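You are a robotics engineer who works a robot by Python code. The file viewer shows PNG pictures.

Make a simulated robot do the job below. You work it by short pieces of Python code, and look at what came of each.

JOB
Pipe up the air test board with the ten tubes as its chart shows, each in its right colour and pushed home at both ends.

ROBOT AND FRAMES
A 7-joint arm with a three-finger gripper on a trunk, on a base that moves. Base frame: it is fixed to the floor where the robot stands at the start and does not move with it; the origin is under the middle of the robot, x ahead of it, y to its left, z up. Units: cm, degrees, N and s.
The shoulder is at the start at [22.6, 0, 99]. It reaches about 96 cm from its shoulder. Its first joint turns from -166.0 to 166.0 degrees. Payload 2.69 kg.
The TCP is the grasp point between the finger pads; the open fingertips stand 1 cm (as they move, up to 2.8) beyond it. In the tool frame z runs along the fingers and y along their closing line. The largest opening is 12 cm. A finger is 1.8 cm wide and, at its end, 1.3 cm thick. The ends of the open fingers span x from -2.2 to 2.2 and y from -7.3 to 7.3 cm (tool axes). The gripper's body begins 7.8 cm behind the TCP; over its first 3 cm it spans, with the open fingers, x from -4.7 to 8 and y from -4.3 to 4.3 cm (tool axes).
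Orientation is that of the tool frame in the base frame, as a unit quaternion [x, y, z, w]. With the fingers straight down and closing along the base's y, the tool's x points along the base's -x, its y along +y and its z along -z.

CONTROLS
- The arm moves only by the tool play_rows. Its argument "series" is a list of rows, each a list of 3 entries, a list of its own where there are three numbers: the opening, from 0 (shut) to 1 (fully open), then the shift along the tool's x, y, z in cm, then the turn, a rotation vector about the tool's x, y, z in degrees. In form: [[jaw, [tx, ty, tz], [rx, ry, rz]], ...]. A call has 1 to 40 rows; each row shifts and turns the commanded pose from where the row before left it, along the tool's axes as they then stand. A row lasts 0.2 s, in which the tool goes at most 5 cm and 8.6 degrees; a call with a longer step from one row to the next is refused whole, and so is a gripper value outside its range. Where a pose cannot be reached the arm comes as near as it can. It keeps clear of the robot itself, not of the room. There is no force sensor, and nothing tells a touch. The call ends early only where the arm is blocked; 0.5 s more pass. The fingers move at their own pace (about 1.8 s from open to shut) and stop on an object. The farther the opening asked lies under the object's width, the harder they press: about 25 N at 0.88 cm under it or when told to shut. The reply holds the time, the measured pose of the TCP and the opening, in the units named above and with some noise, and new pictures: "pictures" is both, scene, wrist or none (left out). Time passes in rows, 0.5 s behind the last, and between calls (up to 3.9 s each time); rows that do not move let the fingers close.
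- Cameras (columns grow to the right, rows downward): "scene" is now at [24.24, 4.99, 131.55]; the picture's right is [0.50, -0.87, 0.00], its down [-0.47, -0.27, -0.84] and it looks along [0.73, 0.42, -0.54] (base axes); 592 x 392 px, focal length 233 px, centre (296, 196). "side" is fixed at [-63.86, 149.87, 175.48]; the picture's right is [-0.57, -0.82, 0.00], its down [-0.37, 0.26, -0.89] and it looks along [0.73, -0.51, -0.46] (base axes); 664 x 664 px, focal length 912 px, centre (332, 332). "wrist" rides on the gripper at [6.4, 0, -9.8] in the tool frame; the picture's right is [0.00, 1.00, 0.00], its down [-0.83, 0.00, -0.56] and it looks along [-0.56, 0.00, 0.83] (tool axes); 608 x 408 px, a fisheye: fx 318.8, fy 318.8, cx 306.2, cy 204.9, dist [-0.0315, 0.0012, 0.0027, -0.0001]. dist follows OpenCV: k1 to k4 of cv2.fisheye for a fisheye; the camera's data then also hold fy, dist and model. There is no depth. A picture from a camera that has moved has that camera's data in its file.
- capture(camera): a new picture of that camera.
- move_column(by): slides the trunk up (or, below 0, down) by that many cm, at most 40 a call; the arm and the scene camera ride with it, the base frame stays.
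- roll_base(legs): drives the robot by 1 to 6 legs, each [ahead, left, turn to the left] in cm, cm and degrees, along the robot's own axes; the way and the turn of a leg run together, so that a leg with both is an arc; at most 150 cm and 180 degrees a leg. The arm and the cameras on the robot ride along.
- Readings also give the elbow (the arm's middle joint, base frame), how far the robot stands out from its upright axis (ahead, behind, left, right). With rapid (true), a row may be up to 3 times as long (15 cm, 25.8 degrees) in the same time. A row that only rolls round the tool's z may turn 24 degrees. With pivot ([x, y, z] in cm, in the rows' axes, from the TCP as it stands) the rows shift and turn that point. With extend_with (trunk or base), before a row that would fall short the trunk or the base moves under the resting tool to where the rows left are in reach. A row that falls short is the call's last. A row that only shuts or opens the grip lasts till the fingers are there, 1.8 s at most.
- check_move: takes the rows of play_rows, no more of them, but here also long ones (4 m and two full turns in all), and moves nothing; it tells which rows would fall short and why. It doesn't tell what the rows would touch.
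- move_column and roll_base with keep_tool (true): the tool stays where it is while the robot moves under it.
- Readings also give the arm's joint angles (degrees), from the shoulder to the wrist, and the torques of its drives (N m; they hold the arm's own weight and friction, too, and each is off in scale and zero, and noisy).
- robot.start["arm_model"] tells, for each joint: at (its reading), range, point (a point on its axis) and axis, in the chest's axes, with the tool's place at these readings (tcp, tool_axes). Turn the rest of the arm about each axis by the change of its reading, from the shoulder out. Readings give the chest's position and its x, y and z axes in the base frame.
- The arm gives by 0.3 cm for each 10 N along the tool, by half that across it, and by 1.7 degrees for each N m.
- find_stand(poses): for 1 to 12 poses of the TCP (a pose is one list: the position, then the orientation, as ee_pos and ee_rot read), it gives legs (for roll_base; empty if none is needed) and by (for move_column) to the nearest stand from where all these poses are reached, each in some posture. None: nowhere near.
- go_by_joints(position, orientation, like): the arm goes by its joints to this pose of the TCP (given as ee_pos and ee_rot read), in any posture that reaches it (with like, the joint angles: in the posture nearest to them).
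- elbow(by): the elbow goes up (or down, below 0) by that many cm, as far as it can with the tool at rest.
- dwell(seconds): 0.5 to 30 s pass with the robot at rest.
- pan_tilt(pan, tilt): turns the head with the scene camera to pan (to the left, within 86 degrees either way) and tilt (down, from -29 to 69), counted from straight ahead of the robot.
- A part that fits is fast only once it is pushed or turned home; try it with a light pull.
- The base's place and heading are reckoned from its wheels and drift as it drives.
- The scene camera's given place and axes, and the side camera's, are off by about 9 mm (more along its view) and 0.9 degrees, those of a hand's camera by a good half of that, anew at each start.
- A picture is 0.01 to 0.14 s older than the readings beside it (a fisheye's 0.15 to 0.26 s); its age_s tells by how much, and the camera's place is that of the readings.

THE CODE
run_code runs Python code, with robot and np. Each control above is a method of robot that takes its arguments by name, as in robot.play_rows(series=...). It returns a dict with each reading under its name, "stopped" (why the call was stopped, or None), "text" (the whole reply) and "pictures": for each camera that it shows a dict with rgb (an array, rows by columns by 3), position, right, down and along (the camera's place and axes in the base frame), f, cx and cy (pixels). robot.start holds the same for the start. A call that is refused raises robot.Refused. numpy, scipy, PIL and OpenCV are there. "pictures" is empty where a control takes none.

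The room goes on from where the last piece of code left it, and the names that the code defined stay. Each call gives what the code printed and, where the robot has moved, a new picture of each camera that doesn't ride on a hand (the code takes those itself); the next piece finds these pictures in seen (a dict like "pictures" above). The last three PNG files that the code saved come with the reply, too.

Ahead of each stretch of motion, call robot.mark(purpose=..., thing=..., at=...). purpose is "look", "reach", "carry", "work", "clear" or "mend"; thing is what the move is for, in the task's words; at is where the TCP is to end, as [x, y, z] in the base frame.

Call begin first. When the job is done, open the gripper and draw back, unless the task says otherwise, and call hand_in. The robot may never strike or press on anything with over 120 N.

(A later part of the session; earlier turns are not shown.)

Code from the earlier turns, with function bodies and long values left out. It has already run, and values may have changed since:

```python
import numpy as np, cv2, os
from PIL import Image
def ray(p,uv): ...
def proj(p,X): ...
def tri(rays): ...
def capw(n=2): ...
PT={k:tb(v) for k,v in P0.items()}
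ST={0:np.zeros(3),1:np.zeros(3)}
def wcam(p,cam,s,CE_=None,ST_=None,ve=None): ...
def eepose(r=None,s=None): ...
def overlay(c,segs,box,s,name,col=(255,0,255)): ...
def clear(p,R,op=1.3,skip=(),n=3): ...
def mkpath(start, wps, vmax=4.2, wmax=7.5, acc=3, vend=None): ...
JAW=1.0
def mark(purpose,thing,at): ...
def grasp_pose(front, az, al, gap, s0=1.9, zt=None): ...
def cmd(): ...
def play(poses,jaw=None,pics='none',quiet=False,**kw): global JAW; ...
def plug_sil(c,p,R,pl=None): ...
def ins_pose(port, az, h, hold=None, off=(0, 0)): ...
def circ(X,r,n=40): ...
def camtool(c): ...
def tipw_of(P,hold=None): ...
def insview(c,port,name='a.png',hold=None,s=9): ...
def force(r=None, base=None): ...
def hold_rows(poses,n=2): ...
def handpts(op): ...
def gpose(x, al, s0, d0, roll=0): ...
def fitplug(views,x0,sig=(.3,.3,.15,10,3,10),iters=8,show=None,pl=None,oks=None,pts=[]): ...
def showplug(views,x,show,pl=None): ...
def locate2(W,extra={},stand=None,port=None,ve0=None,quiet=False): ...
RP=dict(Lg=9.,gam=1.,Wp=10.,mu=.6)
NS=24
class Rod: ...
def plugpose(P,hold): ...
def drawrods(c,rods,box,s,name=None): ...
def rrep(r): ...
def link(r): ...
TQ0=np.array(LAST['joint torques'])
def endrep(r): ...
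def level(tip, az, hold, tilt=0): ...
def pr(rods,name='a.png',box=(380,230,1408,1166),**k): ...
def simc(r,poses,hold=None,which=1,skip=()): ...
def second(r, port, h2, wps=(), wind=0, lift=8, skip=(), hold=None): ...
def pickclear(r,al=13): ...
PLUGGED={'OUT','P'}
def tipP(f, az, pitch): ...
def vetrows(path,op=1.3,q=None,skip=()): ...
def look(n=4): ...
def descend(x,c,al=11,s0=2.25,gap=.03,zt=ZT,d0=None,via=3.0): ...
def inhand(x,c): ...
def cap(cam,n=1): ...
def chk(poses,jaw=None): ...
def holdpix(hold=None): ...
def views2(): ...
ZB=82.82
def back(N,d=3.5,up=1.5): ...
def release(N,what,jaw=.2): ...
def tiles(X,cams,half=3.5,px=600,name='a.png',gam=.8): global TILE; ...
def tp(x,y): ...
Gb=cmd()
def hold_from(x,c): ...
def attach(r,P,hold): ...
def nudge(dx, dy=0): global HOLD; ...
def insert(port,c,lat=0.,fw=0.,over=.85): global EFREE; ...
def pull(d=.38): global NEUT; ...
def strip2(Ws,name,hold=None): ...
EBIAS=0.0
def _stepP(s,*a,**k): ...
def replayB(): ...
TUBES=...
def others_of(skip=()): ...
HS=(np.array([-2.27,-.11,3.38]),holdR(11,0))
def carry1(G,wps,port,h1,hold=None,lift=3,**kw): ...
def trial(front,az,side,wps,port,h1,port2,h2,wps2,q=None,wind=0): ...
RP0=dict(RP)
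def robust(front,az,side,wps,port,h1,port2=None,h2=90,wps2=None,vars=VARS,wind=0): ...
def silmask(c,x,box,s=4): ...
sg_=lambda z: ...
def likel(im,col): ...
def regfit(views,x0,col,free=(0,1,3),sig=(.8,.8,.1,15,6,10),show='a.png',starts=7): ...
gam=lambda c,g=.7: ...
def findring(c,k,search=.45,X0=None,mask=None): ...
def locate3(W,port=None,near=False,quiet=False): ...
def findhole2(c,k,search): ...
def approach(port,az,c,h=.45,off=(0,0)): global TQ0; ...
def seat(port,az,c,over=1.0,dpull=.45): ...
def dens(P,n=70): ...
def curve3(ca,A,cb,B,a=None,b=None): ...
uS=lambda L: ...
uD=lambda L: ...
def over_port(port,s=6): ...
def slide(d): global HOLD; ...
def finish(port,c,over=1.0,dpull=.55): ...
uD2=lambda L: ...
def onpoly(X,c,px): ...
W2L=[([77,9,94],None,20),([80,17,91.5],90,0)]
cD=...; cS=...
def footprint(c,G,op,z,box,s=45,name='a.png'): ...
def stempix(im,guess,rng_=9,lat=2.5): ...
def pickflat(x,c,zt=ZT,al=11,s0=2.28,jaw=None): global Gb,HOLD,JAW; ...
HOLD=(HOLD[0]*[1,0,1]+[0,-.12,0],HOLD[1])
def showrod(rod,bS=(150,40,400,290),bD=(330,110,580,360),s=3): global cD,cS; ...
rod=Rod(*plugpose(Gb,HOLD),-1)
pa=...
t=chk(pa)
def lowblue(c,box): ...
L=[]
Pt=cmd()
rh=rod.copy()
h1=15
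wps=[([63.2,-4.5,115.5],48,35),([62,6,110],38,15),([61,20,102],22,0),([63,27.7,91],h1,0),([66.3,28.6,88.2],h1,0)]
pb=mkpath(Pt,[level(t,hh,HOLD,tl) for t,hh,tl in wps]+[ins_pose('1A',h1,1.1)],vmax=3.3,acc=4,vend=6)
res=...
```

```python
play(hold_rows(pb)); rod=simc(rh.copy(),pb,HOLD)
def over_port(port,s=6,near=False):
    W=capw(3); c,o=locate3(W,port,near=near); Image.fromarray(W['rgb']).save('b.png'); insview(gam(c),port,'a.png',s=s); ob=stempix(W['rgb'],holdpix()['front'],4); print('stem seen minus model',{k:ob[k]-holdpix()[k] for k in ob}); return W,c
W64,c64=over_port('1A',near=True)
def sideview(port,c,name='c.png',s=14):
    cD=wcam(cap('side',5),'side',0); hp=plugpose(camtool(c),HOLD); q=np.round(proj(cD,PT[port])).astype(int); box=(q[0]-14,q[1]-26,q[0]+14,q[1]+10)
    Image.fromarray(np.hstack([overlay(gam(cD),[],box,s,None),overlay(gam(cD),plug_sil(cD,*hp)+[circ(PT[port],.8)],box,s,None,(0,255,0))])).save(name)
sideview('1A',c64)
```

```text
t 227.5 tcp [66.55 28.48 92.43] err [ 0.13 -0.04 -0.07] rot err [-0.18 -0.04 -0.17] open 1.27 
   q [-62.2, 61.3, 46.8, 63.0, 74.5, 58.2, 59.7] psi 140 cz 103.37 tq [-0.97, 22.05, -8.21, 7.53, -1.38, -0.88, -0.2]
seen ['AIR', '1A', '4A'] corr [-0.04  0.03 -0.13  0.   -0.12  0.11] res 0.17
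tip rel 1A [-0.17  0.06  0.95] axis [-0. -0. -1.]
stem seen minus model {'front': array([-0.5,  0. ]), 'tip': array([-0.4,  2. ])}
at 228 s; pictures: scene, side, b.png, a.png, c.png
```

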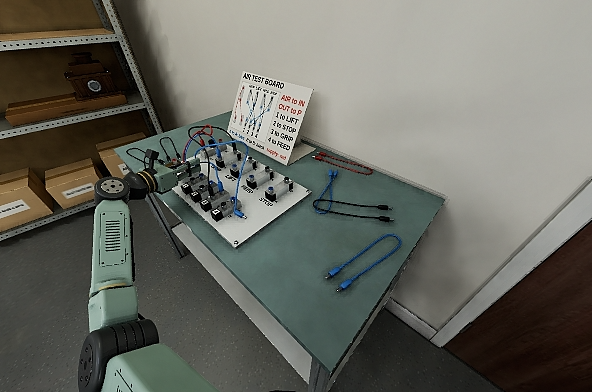

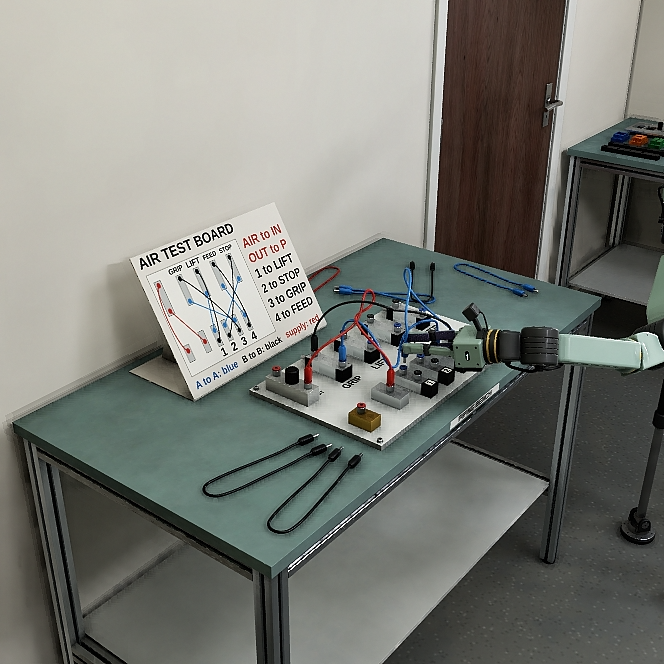

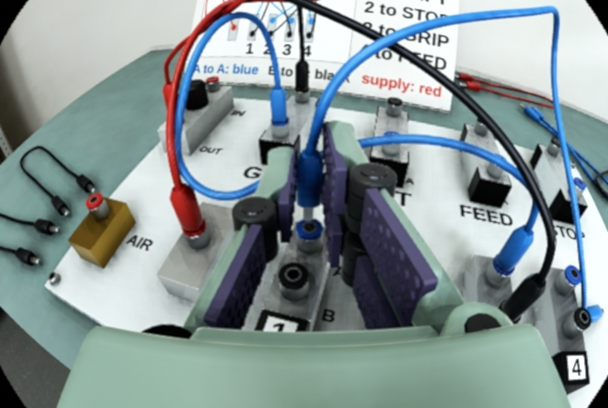

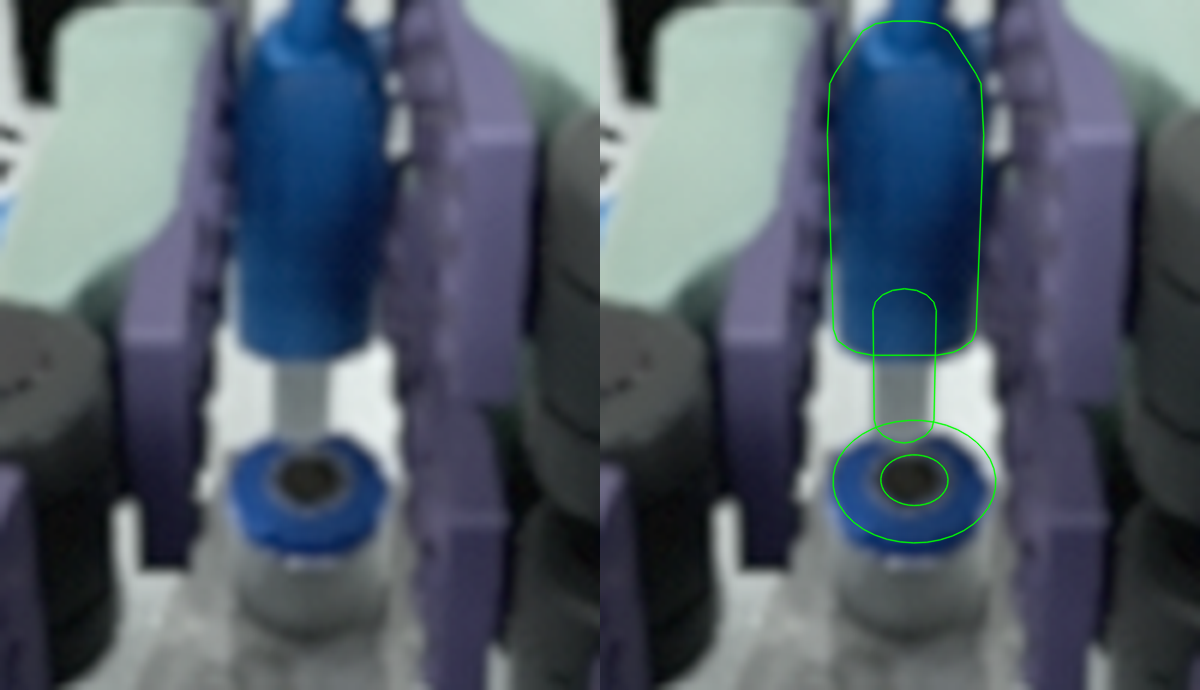

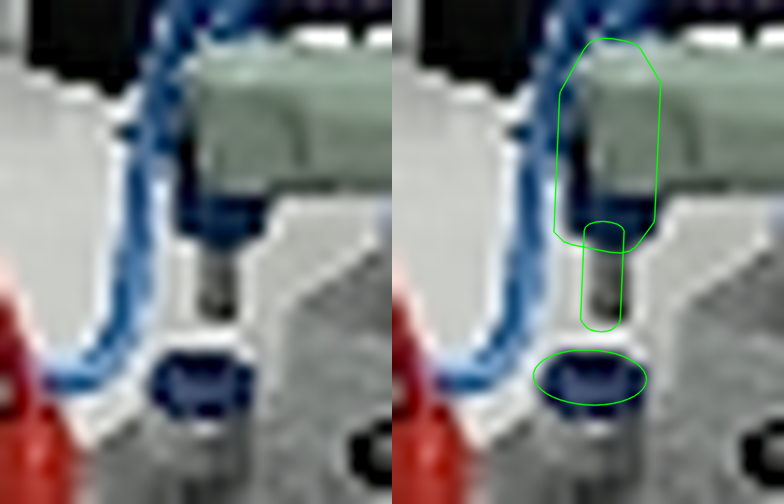

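```python
nudge(-.5); slide(.15); print(tipw_of(camtool(c64))[0]-PT['1A'])
cS,cD=views2(); tiles(np.array([69,6,84.5]),[cS,cD,c64],half=5)
```

```text
HOLD [-2.26 -0.15  3.32]
[-0.28  0.06  1.06]
at 228 s; pictures: a.png
```

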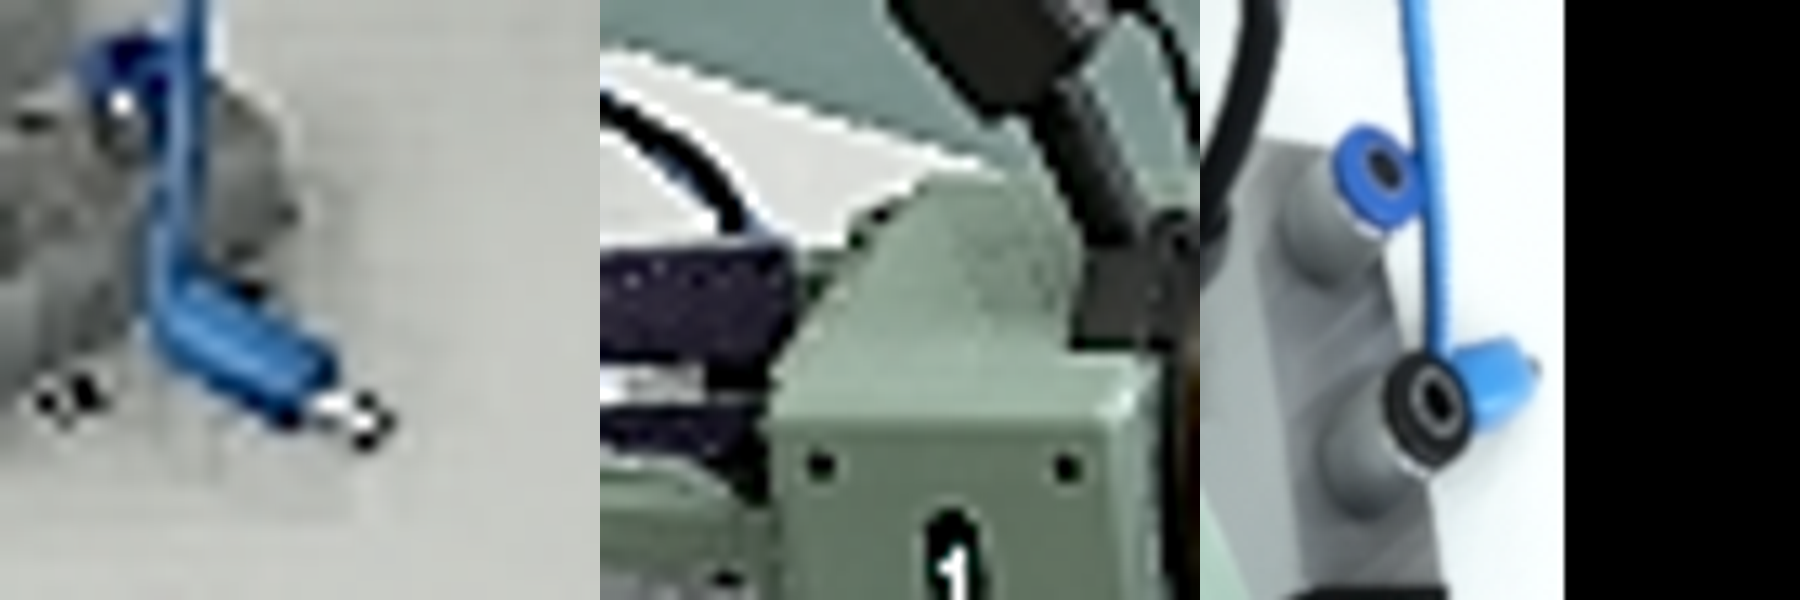

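```python
def seat(port,az,c,over=1.0,dpull=.55,tol=.2):
    W,c,ok=approach(port,az,c); t=tipw_of(camtool(c))[0]-PT[port]
    if not ok or np.linalg.norm(t[:2])>tol: print('LOOK FIRST'); sideview(port,c); return W,c
    finish(port,c,over,dpull); return W,c
mark('work','blue tube, first end into valve 1 A',ins_pose('1A',h1,-1.5)[0])
W65,c65=seat('1A',h1,c64,over=1.15,dpull=.55)
```

```text
home clearance [(0.1, 'pair', '1A'), (1.07, 'pair', '1B'), (1.28, 'pair', 'valve1')]
seen ['AIR', '1A', '4A'] corr [-0.1   0.19  0.05 -0.09 -0.14 -0.01] res 0.41
tip rel 1A [ 0.05 -0.    0.47] axis [-0. -0. -1.]
entered: F [0.4  0.43 4.  ]
pushed: F [ 2.18  0.35 19.03] ee z 90.08 err [-0.04  0.    1.31]
tip rel [-0.06  0.03 -1.33]
pull: up 1.89 F [ -0.38  -1.46 -10.66] ee z 90.37
at 232 s; pictures: scene, side, a.png, b.png
```

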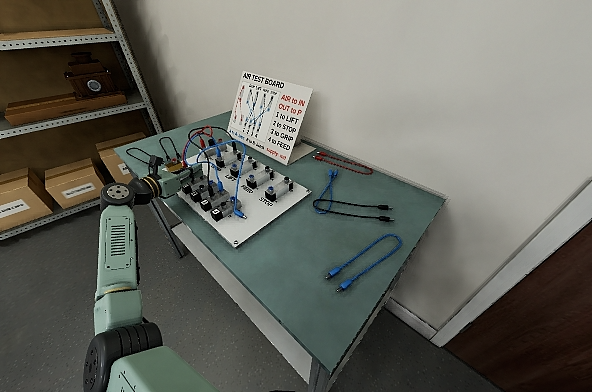

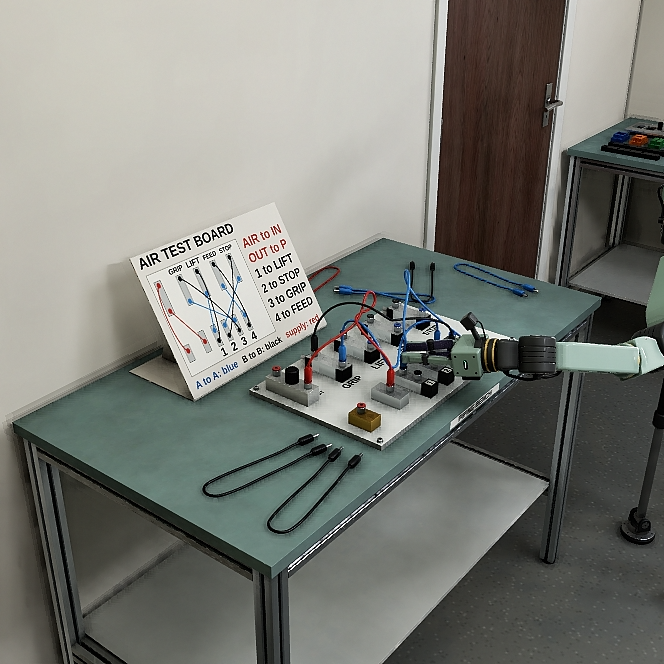

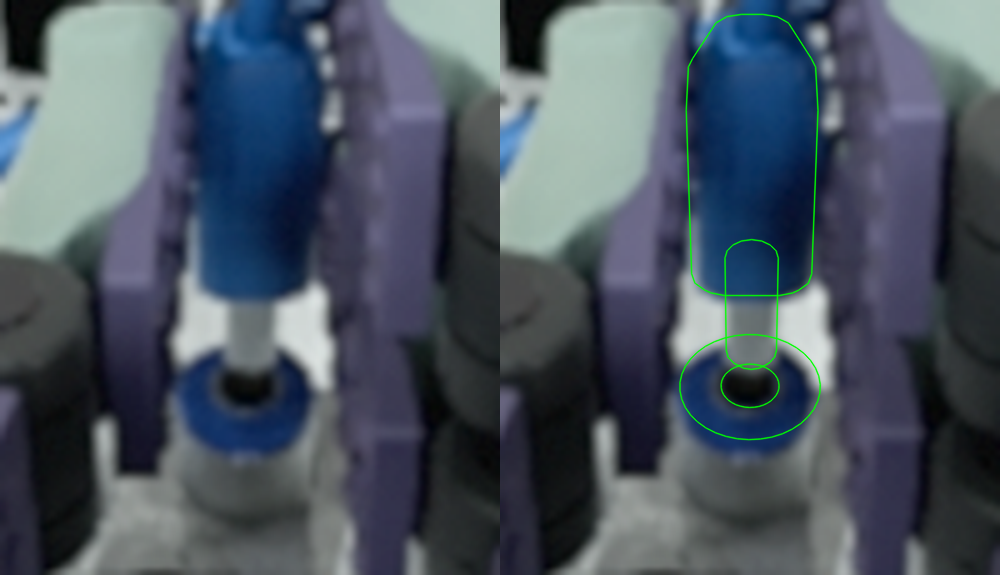

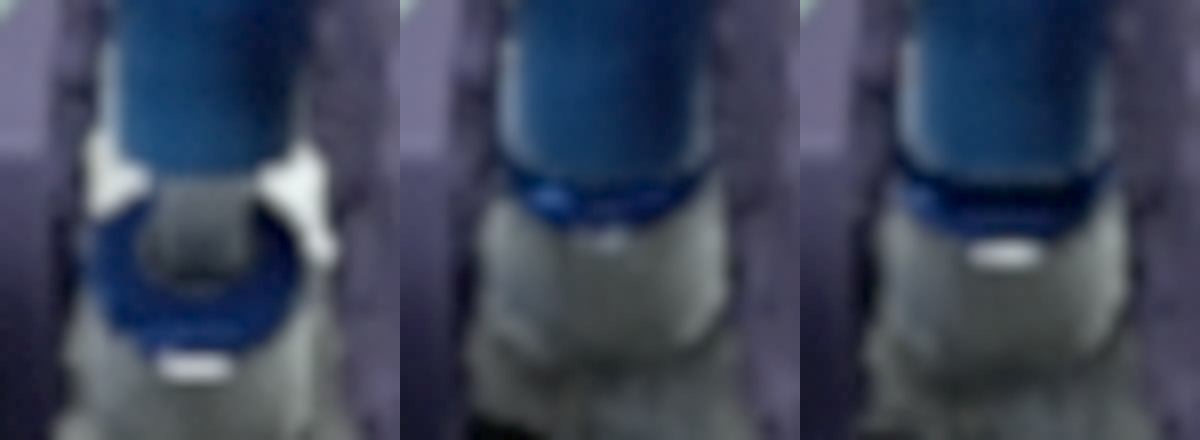

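```python
import inspect
print(cmd(),eepose(),HOLD,HS,EFREE,EBIAS,JAW)
```

```text
(array([66.65, 28.45, 90.66]), array([[ 0.19,  0.26,  0.95],
       [ 0.05, -0.97,  0.26],
       [ 0.98, -0.  , -0.19]])) (array([66.82, 28.55, 90.37]), array([[ 0.2 ,  0.26,  0.94],
       [ 0.05, -0.97,  0.26],
       [ 0.98, -0.  , -0.21]])) (array([-2.26, -0.15,  3.32]), array([[-0.98,  0.  , -0.2 ],
       [ 0.  ,  1.  ,  0.  ],
       [ 0.2 , -0.  , -0.98]])) (array([-2.27, -0.11,  3.38]), array([[-0.98,  0.  , -0.19],
       [ 0.  ,  1.  ,  0.  ],
       [ 0.19,  0.  , -0.98]])) -0.029791763472090338 0.0 0.0
at 232 s; pictures: none, as the robot has not moved
```

```python
W0=capw(3); C=cmd(); mark('work','blue tube end in port 1A',C[0]-[0,0,.6])
play(hold_rows([(C[0]-[0,0,d],C[1]) for d in (.7,1.3,1.65,1.8)]),quiet=True)
print('F',force(base=TQ0),'ee',eepose()[0],'cmd',cmd()[0]); W1=capw(3); strip2([W0,W1],'b.png')
```

```text
F [-0.36 -1.08 12.88] ee [66.66 28.47 90.04] cmd [66.65 28.45 88.86]
at 234 s; pictures: scene, side, b.png
```

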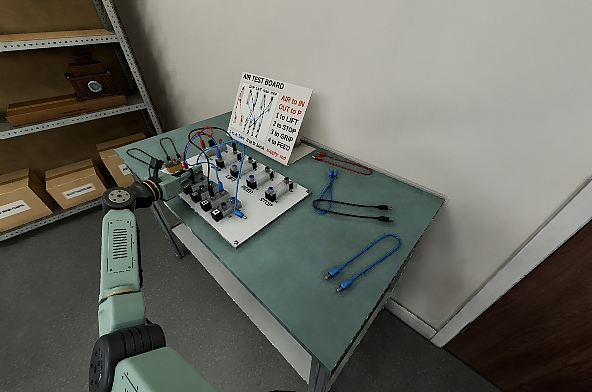

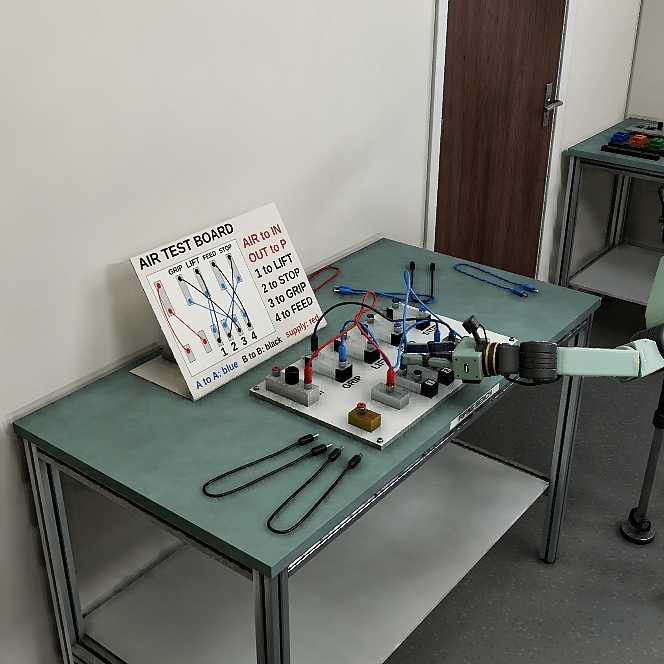

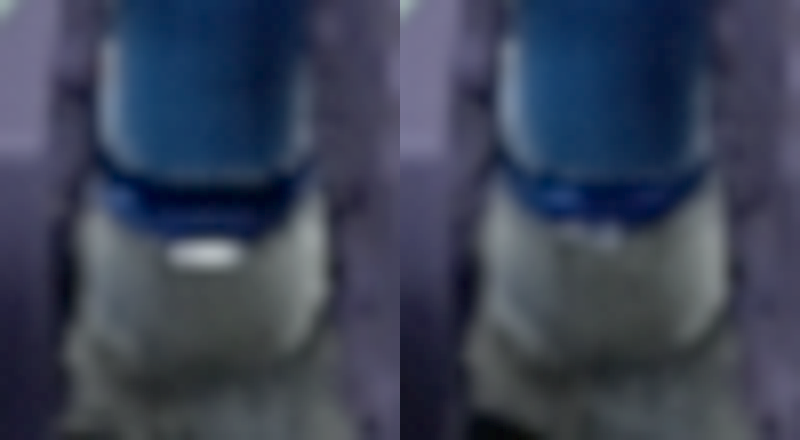

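```python
C=cmd(); play(hold_rows([(C[0]-[0,0,.3],C[1])],1),quiet=True); print('F',force(base=TQ0),'ee',eepose()[0]); W2=capw(2)
W3=pull(.3); strip2([W1,W2,W3],'b.png'); print(NEUT[0],cmd()[0])
```

```text
F [ 0.31 -1.62 17.13] ee [66.64 28.45 90.02]
pull: up 1.79 F [-3.07 -0.75 -5.35] ee z 90.09
[66.65 28.45 90.  ] [66.65 28.45 90.35]
at 235 s; pictures: scene, side, b.png
```

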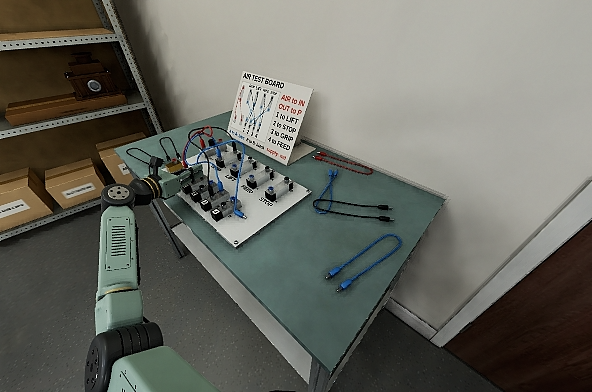

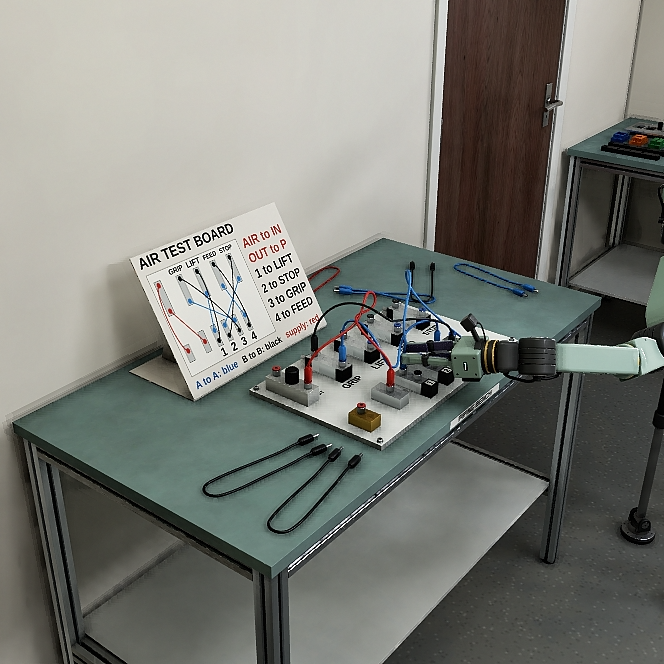

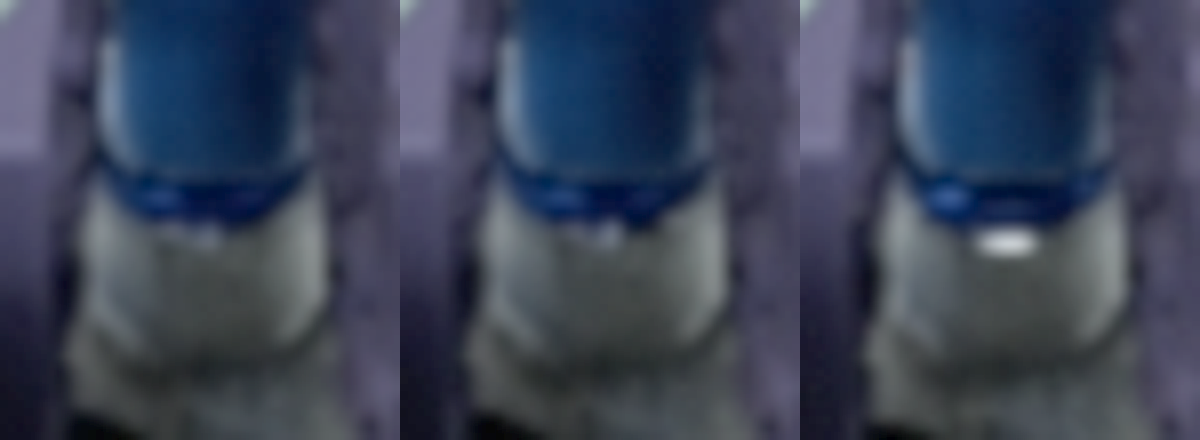

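```python
PLUGGED.add('1A'); cS,cD=wcam(cap('scene',5),'scene',max(ST)),wcam(cap('side',5),'side',0)
tiles(np.array([68,6.,85]),[cS,cD],half=8,px=700,name='b.png')
x=regfit([cS],[67.8,4.3,ZB+.62,-85,0,0],'blue',show='a.png'); print(endrep(rod))
```

```text
region fit [ 68.42   5.8   83.44 -80.61   0.     0.  ] score 14.1
free end front [69.9  2.6 83.4] az -105 el 15
at 235 s; pictures: b.png, a.png
```

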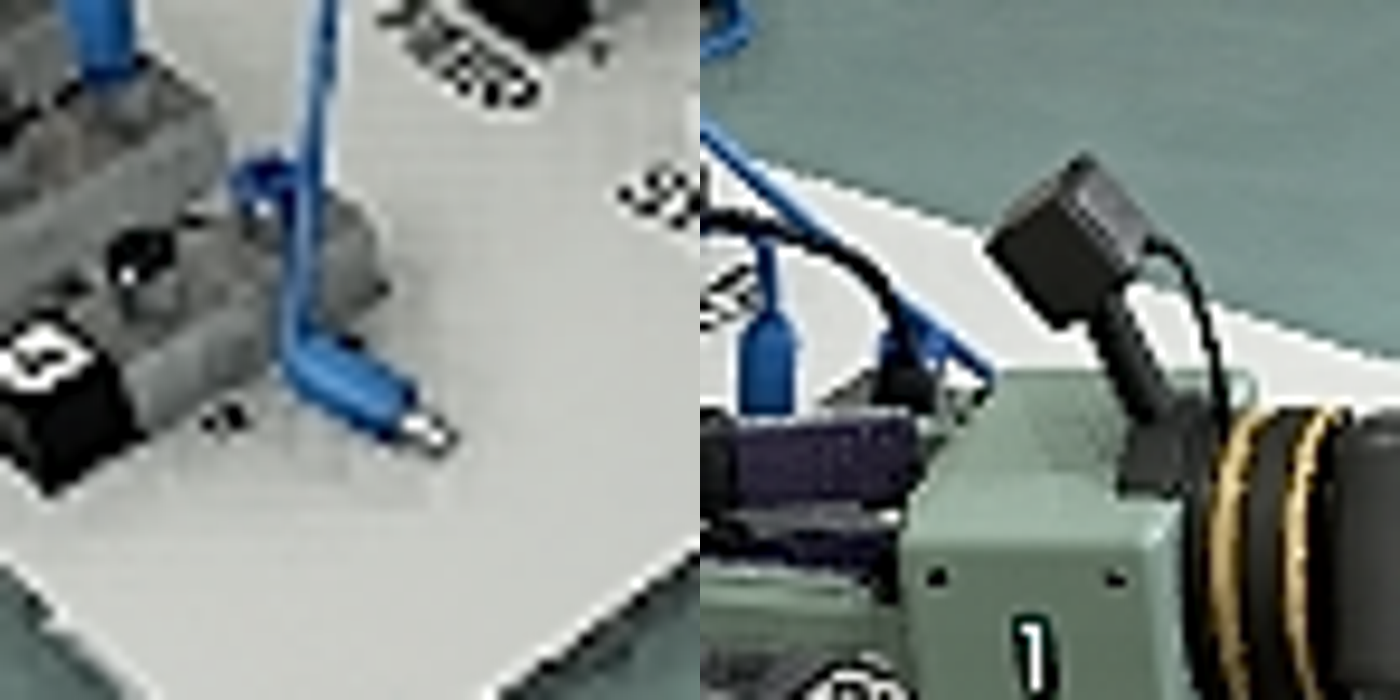

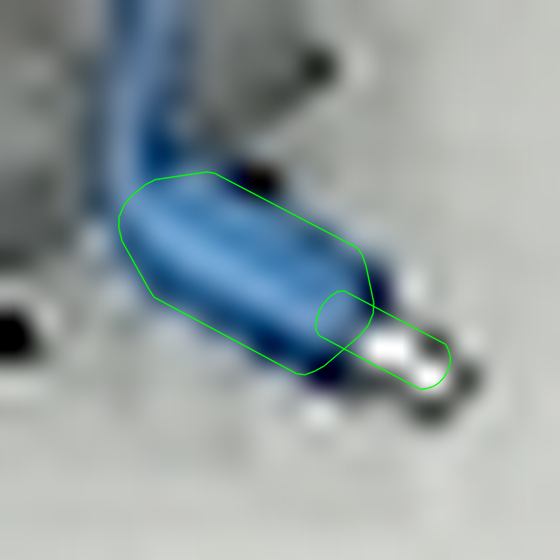

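```python
A=overlay(gam(cS),[],(160,110,280,230),7,None); B=overlay(gam(cD),[],(370,255,490,375),7,None)
Image.fromarray(np.hstack([A,B])).save('a.png')
```

```text
at 235 s; pictures: a.png
```

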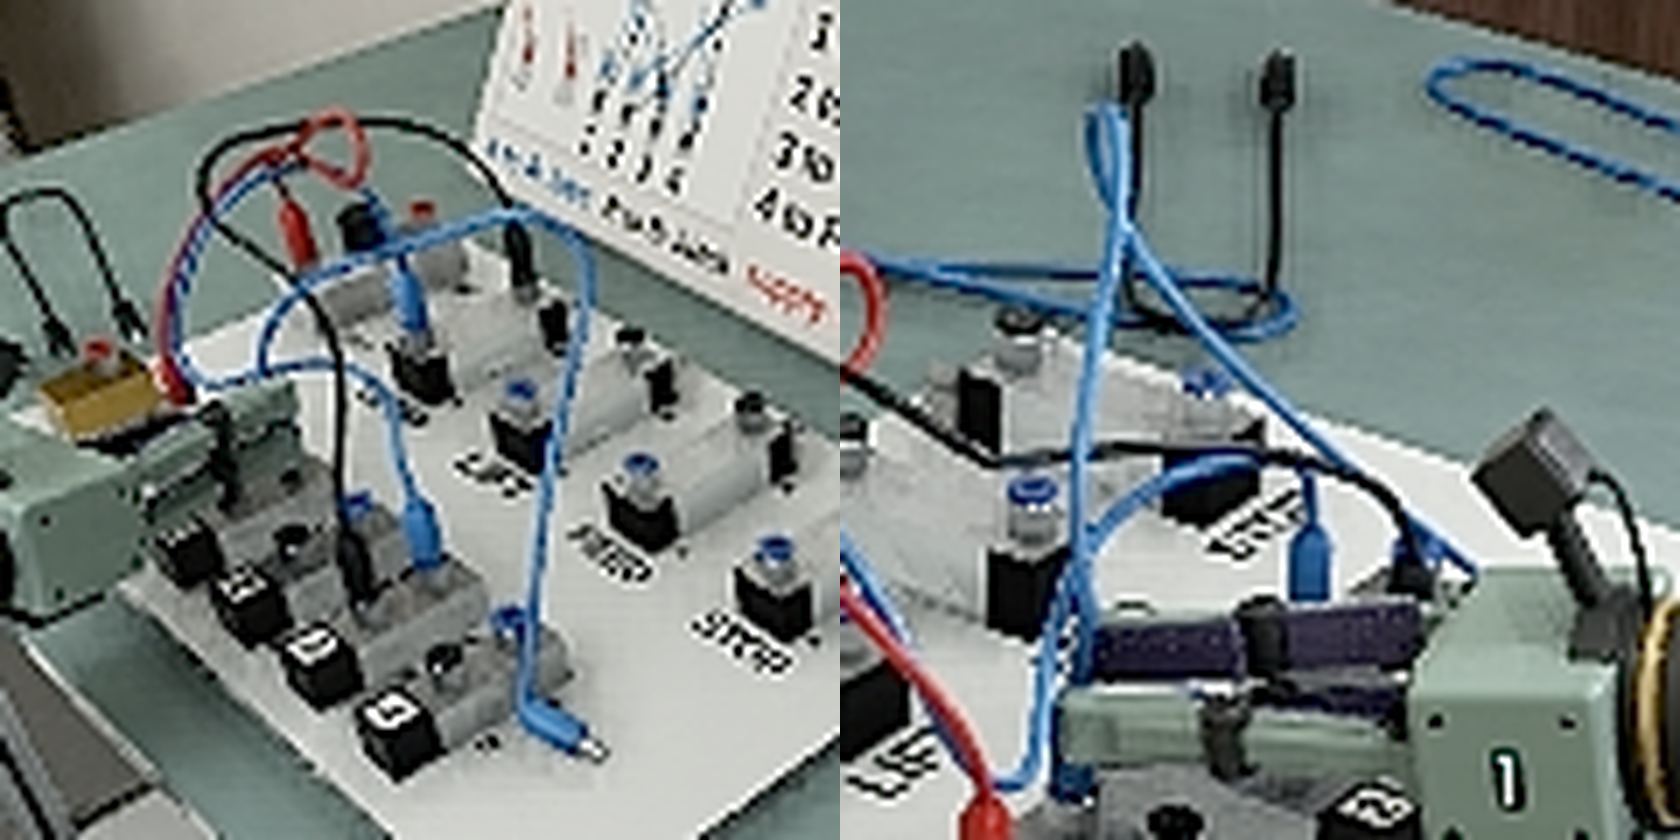

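```python
def px(L,box,s,off=0): return (np.array(L,float)-[off,0])/s+np.array(box[:2])-.5
A=px([(262,370),(268,320),(300,285),(360,262),(450,232),(520,212),(570,230),(588,280),(570,370),(548,470),(535,580),(527,660)],(160,110),7)
B=px([(1078,620),(1080,500),(1092,380),(1112,250),(1120,170),(1115,110),(1095,115),(1100,170),(1130,235),(1200,320),(1300,420),(1400,510),(1475,575)],(370,255),7,840)
Xb=curve3(cS,A,cD,B,'1A'); print(np.round(Xb,1))
print(np.round(rod.pts()[::2],1))
```

```text
length 39.1 [[69, 29, 92], [71, 26, 97], [74, 22, 99], [76, 17, 101], [78, 15, 98], [75, 13, 94], [72, 11, 90], [69, 9, 86]]
[[ 69.2  29.4  86.9]
 [ 69.4  29.1  92.3]
 [ 69.8  28.6  94.1]
 [ 70.4  27.6  95.6]
 [ 71.2  26.3  96.7]
 [ 72.   24.9  97.5]
 [ 72.7  23.4  98.3]
 [ 73.5  21.9  99.1]
 [ 74.4  20.4  99.8]
 [ 75.2  18.9 100.5]
 [ 76.3  17.5 101.1]
 [ 77.7  16.3 100.9]
 [ 78.6  15.1  99.8]
 [ 78.5  14.6  98.1]
 [ 77.7  14.3  96.4]
 [ 76.6  13.9  94.9]
 [ 75.4  13.4  93.6]
 [ 74.2  12.8  92.3]
 [ 73.1  12.1  91. ]
 [ 72.   11.3  89.7]
 [ 70.9  10.5  88.4]
 [ 69.8   9.7  87.1]
 [ 68.6   8.9  85.9]]
[[ 69.2  29.4  92.4]
 [ 68.9  28.2  95.8]
 [ 69.3  25.6  98.4]
 [ 71.   22.6  99.6]
 [ 73.6  20.  100. ]
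 [ 76.7  18.  100.3]
 [ 79.4  16.5  98.6]
 [ 79.   15.8  95.1]
 [ 76.6  15.2  92.3]
 [ 74.7  13.8  89.6]
 [ 73.1  11.5  87.2]
 [ 71.7   8.6  85.3]
 [ 70.6   5.3  84.1]
 [ 70.2   4.7  84.4]
 [ 70.9   4.6  84.3]
 [ 69.7   2.8  83.9]
 [ 70.4   2.6  83.7]
 [ 70.2   3.7  83.7]]
at 235 s; pictures: none, as the robot has not moved
```

```python
from scipy.spatial import cKDTree
def tubepts(extra=(),skip=()):
    o={k:(np.vstack([r.p1,r.pts()[:NS+1]]) if hasattr(r,'pts') else r) for k,r in TUBES.items() if k not in skip}
    for i,X in enumerate(extra): o['x%d'%i]=X
    return {k:np.vstack([a+(b-a)*t for a,b in zip(X[:-1],X[1:]) for t in np.linspace(0,1,6)[:-1]]) for k,X in o.items()}
def tubeclear(path,op=1.3,extra=(),skip=()):
    T=tubepts(extra,skip); H=handpts(op); nm=sum([[k]*len(v) for k,v in H.items()],[]); tr=cKDTree(np.vstack(list(H.values()))); out={}
    for k,X in T.items():
        best=[]
        for i,P in enumerate(path):
            d,j=tr.query((X-P[0])@P[1]); m=np.argmin(d); best.append((round(float(d[m]),1),i,nm[j[m]]))
        out[k]=min(best[2:] or best)
    print('  tubes',out)
print({k:np.round(v[::3]).astype(int).tolist() if not hasattr(v,'pts') else 'rod' for k,v in TUBES.items()})
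N=NEUT; G=grasp_pose([68.0,4.8,0],-83,11,.03,2.2,ZB); pre=(G[0]-G[1][:,2]*7,G[1])
path=mkpath(N,[back(N),tipP([60.5,22,93],32,25),tipP([60.5,11,93],65,50),pre],wmax=7.8)
vetrows(path,2.4); tubeclear(path,2.4,[Xb]); print(chk(path))
```

```text
{'R1': [[80, 46, 88], [78, 40, 96], [78, 30, 100], [76, 36, 98], [67, 36, 90]], 'GA': [[80, 35, 87], [79, 35, 95], [75, 36, 98], [70, 37, 94], [68, 34, 90], [70, 29, 91], [71, 24, 93], [70, 18, 92]], 'GB': [[66, 17, 87], [67, 18, 93], [69, 22, 96], [70, 27, 98], [69, 32, 101], [74, 35, 102], [79, 35, 100], [84, 36, 96], [87, 35, 92]]}
  end q [-50.  89.  67.  70.  89. 115. -73.] psi 110 min margin 0.2 max step 16 arm (12.0, 'table') err 0.01
  rows 20 hand ((0.46, 'single', '1Aplug'), 0) psi [141, 140, 133, 128, 123, 117, 115, 116, 112, 110]
  tubes {'R1': (8.5, 2, 'single'), 'GA': (6.0, 16, 'pair'), 'GB': (4.4, 6, 'pair'), 'x0': (1.8, 19, 'pair')}
every row is in reach
at 235 s; pictures: scene, side
```

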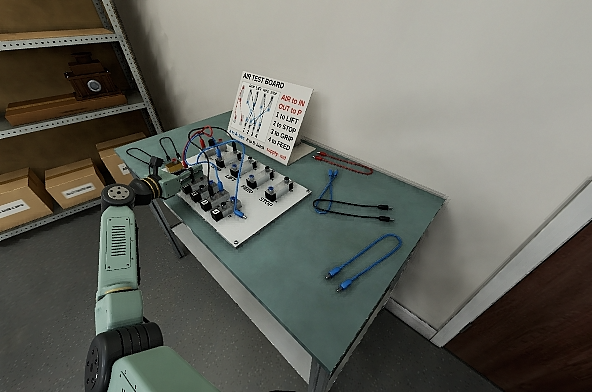

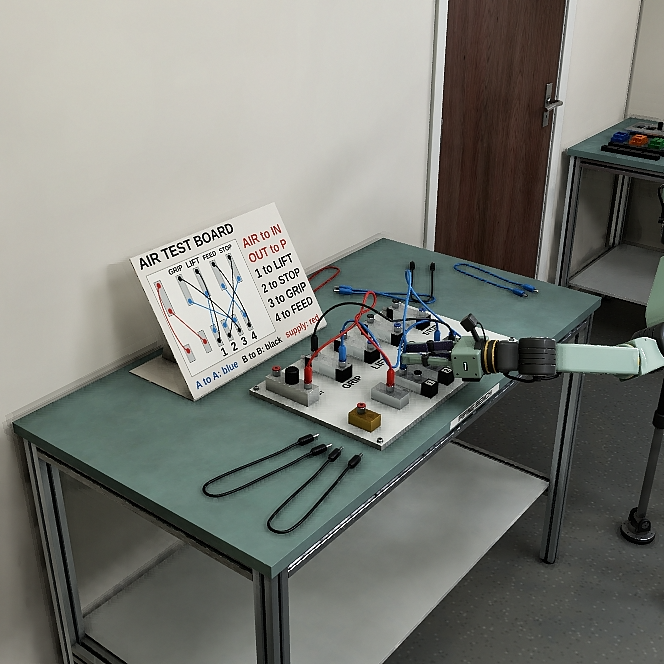

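```python
release(N,'blue tube end in port 1A',.19); mark('reach','free end of the blue tube from 1A',G[0]); play(hold_rows(path),.19)
W,c=look(3); cS,cD=views2(); tiles(np.array([68,6.,84.2]),[c,cD,cS],half=4,px=560,name='a.png'); Image.fromarray(W['rgb']).save('b.png')
```

```text
t 240.3 tcp [67.73  9.03 93.31] err [0.16 0.08 0.08] rot err [0.2  0.15 0.24] open 2.28 
   q [-52.8, 100.2, 83.6, 69.7, 72.2, 103.4, -70.3] psi 89 cz 103.28 tq [-0.84, 20.62, -9.76, 0.27, -0.17, -0.06, -0.31]
at 240 s; pictures: scene, side, a.png, b.png
```

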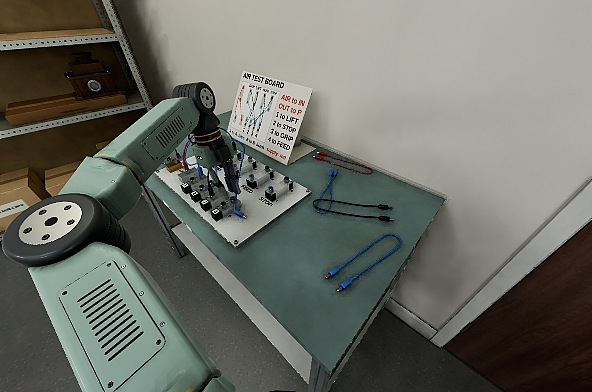

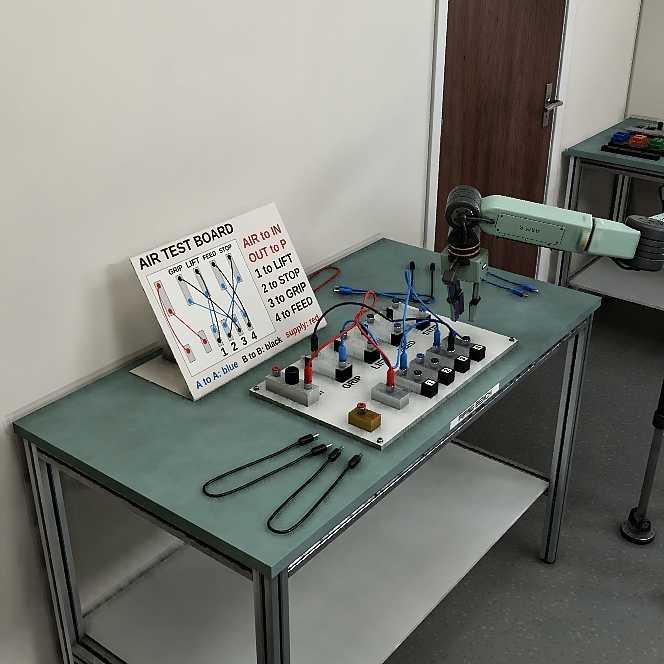

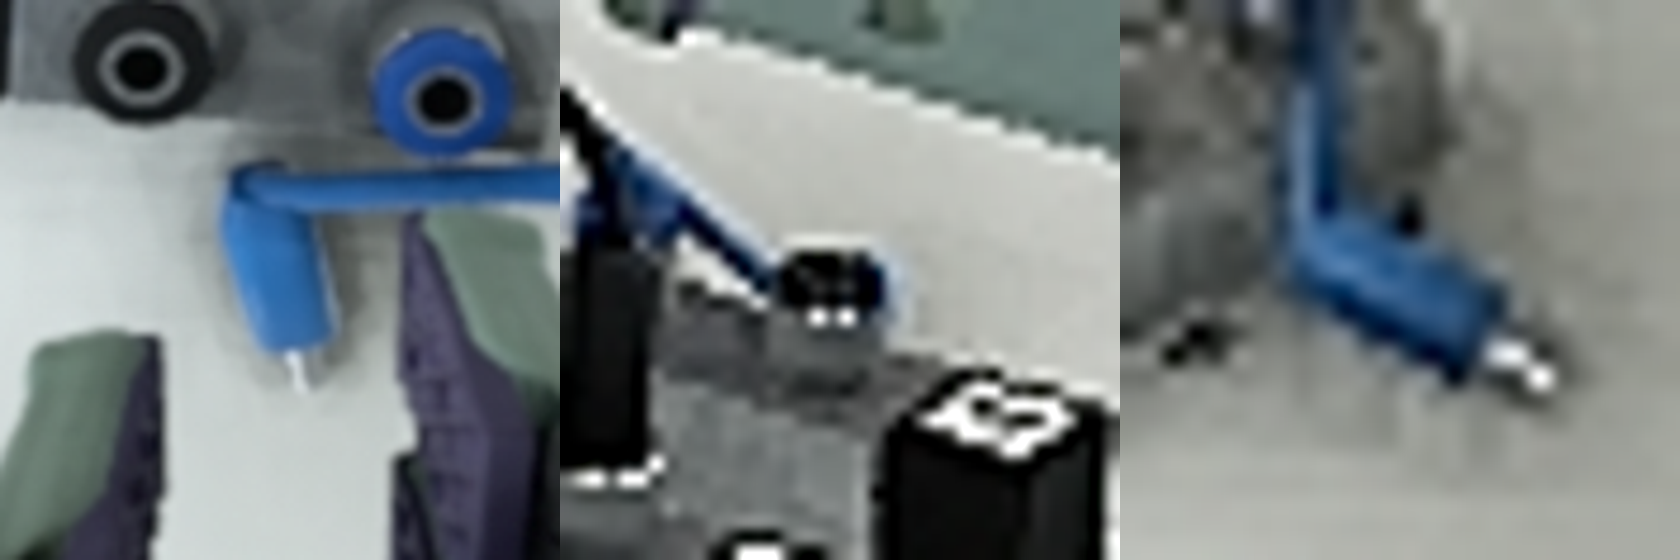

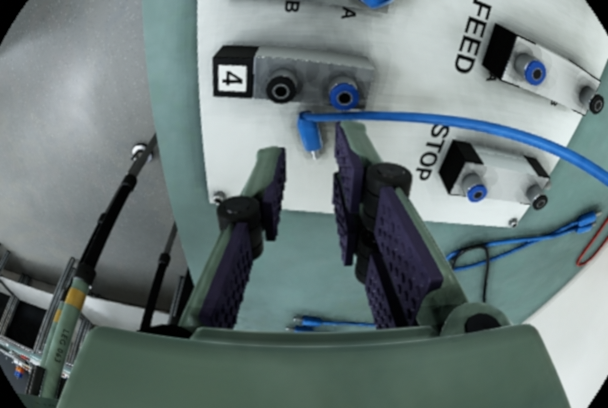

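```python
c,o=locate2(W); tiles(np.array([68,6.,84.2]),[c,cS],half=3.2,px=800,name='b.png')
x=regfit([c,cS],[68.0,5.0,83.7,-80,12,0],'blue',free=(0,1,2,3,4),sig=(.6,.6,.5,10,12,10),show='a.png')
```

```text
seen ['4A', 'FA', 'SA'] corr [-0.03 -0.26 -0.09  0.11 -0.04  0.02] res 0.21
region fit [ 68.13   5.45  83.69 -75.68  17.47   0.  ] score 64.6
at 240 s; pictures: b.png, a.png
```

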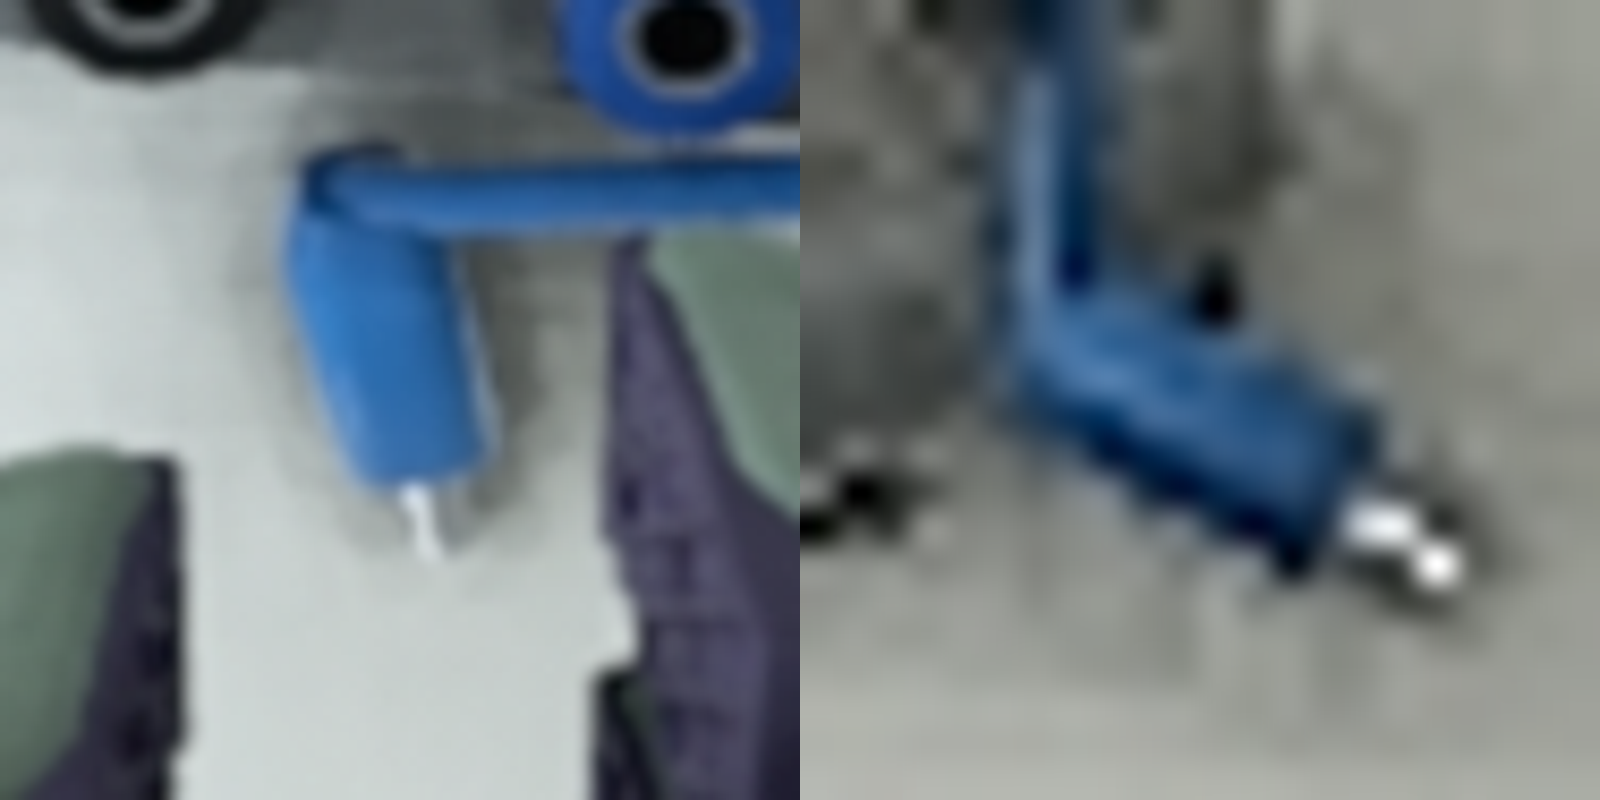

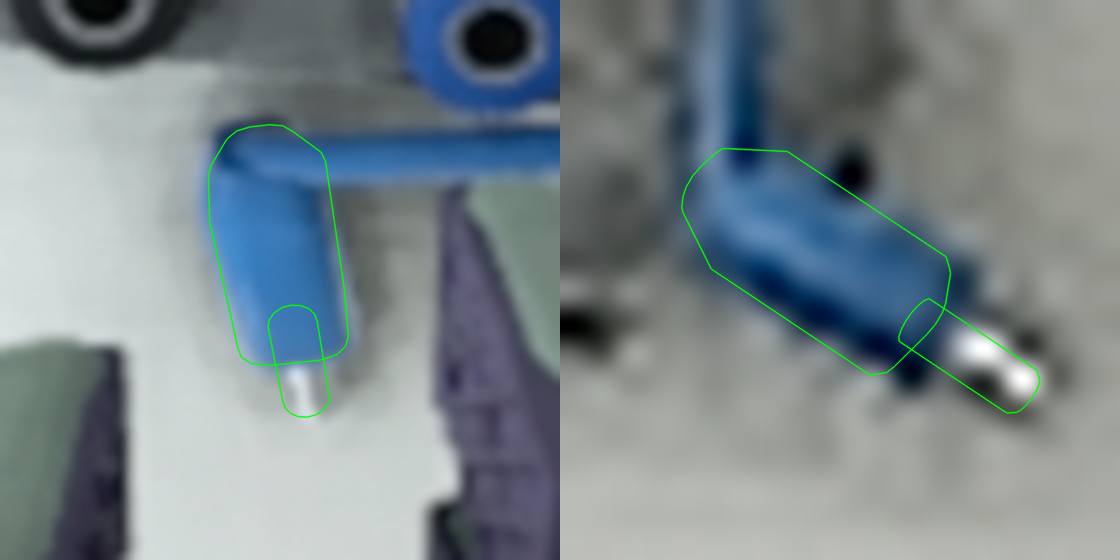

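```python
x=fitplug([c],x,sig=(.15,.15,.05,6,2,10)); x[3]=-74; x[4]=16
A=np.array([tp(*p)[1] for p in [(335,185),(450,200),(600,195),(790,188)]]); A=np.vstack([A,[[400,119],[440,122],[480,129],[520,141]]])
B=px([(528,705),(527,660),(535,580),(548,470),(570,370)],(160,110),7)
rb=[ray(cS,p) for p in dens(B)]; Xn=[]
for p in A:
    ra=ray(c,p); best=min(rb,key=lambda r:abs(np.cross(ra[1],r[1])@(r[0]-ra[0]))/np.linalg.norm(np.cross(ra[1],r[1]))); Xn.append(tri([ra,best])[0])
Xn=np.array(Xn); print(np.round(Xn,1))
for s0 in(.4,.6,.8,1.0):
    G=gpose(x,11,s0,.4); print(s0,clear(*G,op=2.3)); T=(dens(Xn,40)-G[0])@G[1]; m=(T[:,1]>.3)&(T[:,1]<2.7); print('   tube x in pair range',np.round(T[m][:,0].min(),2))
```

```text
plug [ 68.18   5.46  83.69 -72.73  17.64  -2.54] +- [0.04 0.06 0.05 1.44 1.84 3.99]
[[67.5  7.9 84.4]
 [68.1  8.2 84.8]
 [69.   9.1 86.2]
 [70.   9.9 87.2]
 [71.7 11.1 89.3]
 [73.  12.1 90.8]
 [74.2 12.9 92.1]
 [75.3 13.4 93.4]]
0.4 [(0.41, 'pair', 'board'), (0.76, 'pair', 'valve4'), (1.3, 'pair', '4A')]
   tube x in pair range 2.25
0.6 [(0.46, 'pair', 'board'), (0.57, 'pair', 'valve4'), (1.1, 'pair', '4A')]
   tube x in pair range 2.05
0.8 [(0.39, 'pair', 'valve4'), (0.52, 'pair', 'board'), (0.91, 'pair', '4A')]
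   tube x in pair range 1.86
1.0 [(0.2, 'pair', 'valve4'), (0.57, 'pair', 'board'), (0.72, 'pair', '4A')]
   tube x in pair range 1.66
at 240 s; pictures: none, as the robot has not moved
```

```python
x[3]=-73.5; x[4]=17; x[5]=0; mark('reach','free end of the blue tube from 1A',gpose(x,11,.5,.4)[0])
descend(x,c,al=11,s0=.5,d0=.4); Wa,ca=look(3); ca,o=locate2(Wa); showplug([ca],x,'a.png'); inhand(x,ca); Image.fromarray(Wa['rgb']).save('b.png')
```

```text
grasp [68.16  5.53 86.73] [(0.41, 'pair', 'board'), (0.65, 'pair', 'valve4'), (1.18, 'pair', '4A')]
t 242.6 tcp [68.23  5.66 86.76] err [0.07 0.12 0.03] rot err [ 0.11 -0.11  0.11] open 2.28 
   q [-58.3, 100.9, 90.0, 94.0, 85.1, 89.9, -95.6] psi 82 cz 103.28 tq [-1.34, 17.7, -10.91, 0.35, 0.23, 0.01, -0.09]
seen ['4A', 'SA'] corr [ 0.02 -0.28  0.03  0.08 -0.04  0.01] res 0.09
in hand: front [-0.61 -0.08  2.9 ] lean 11.0 yaw 0.2 s0 0.52
at 243 s; pictures: scene, side, a.png, b.png
```

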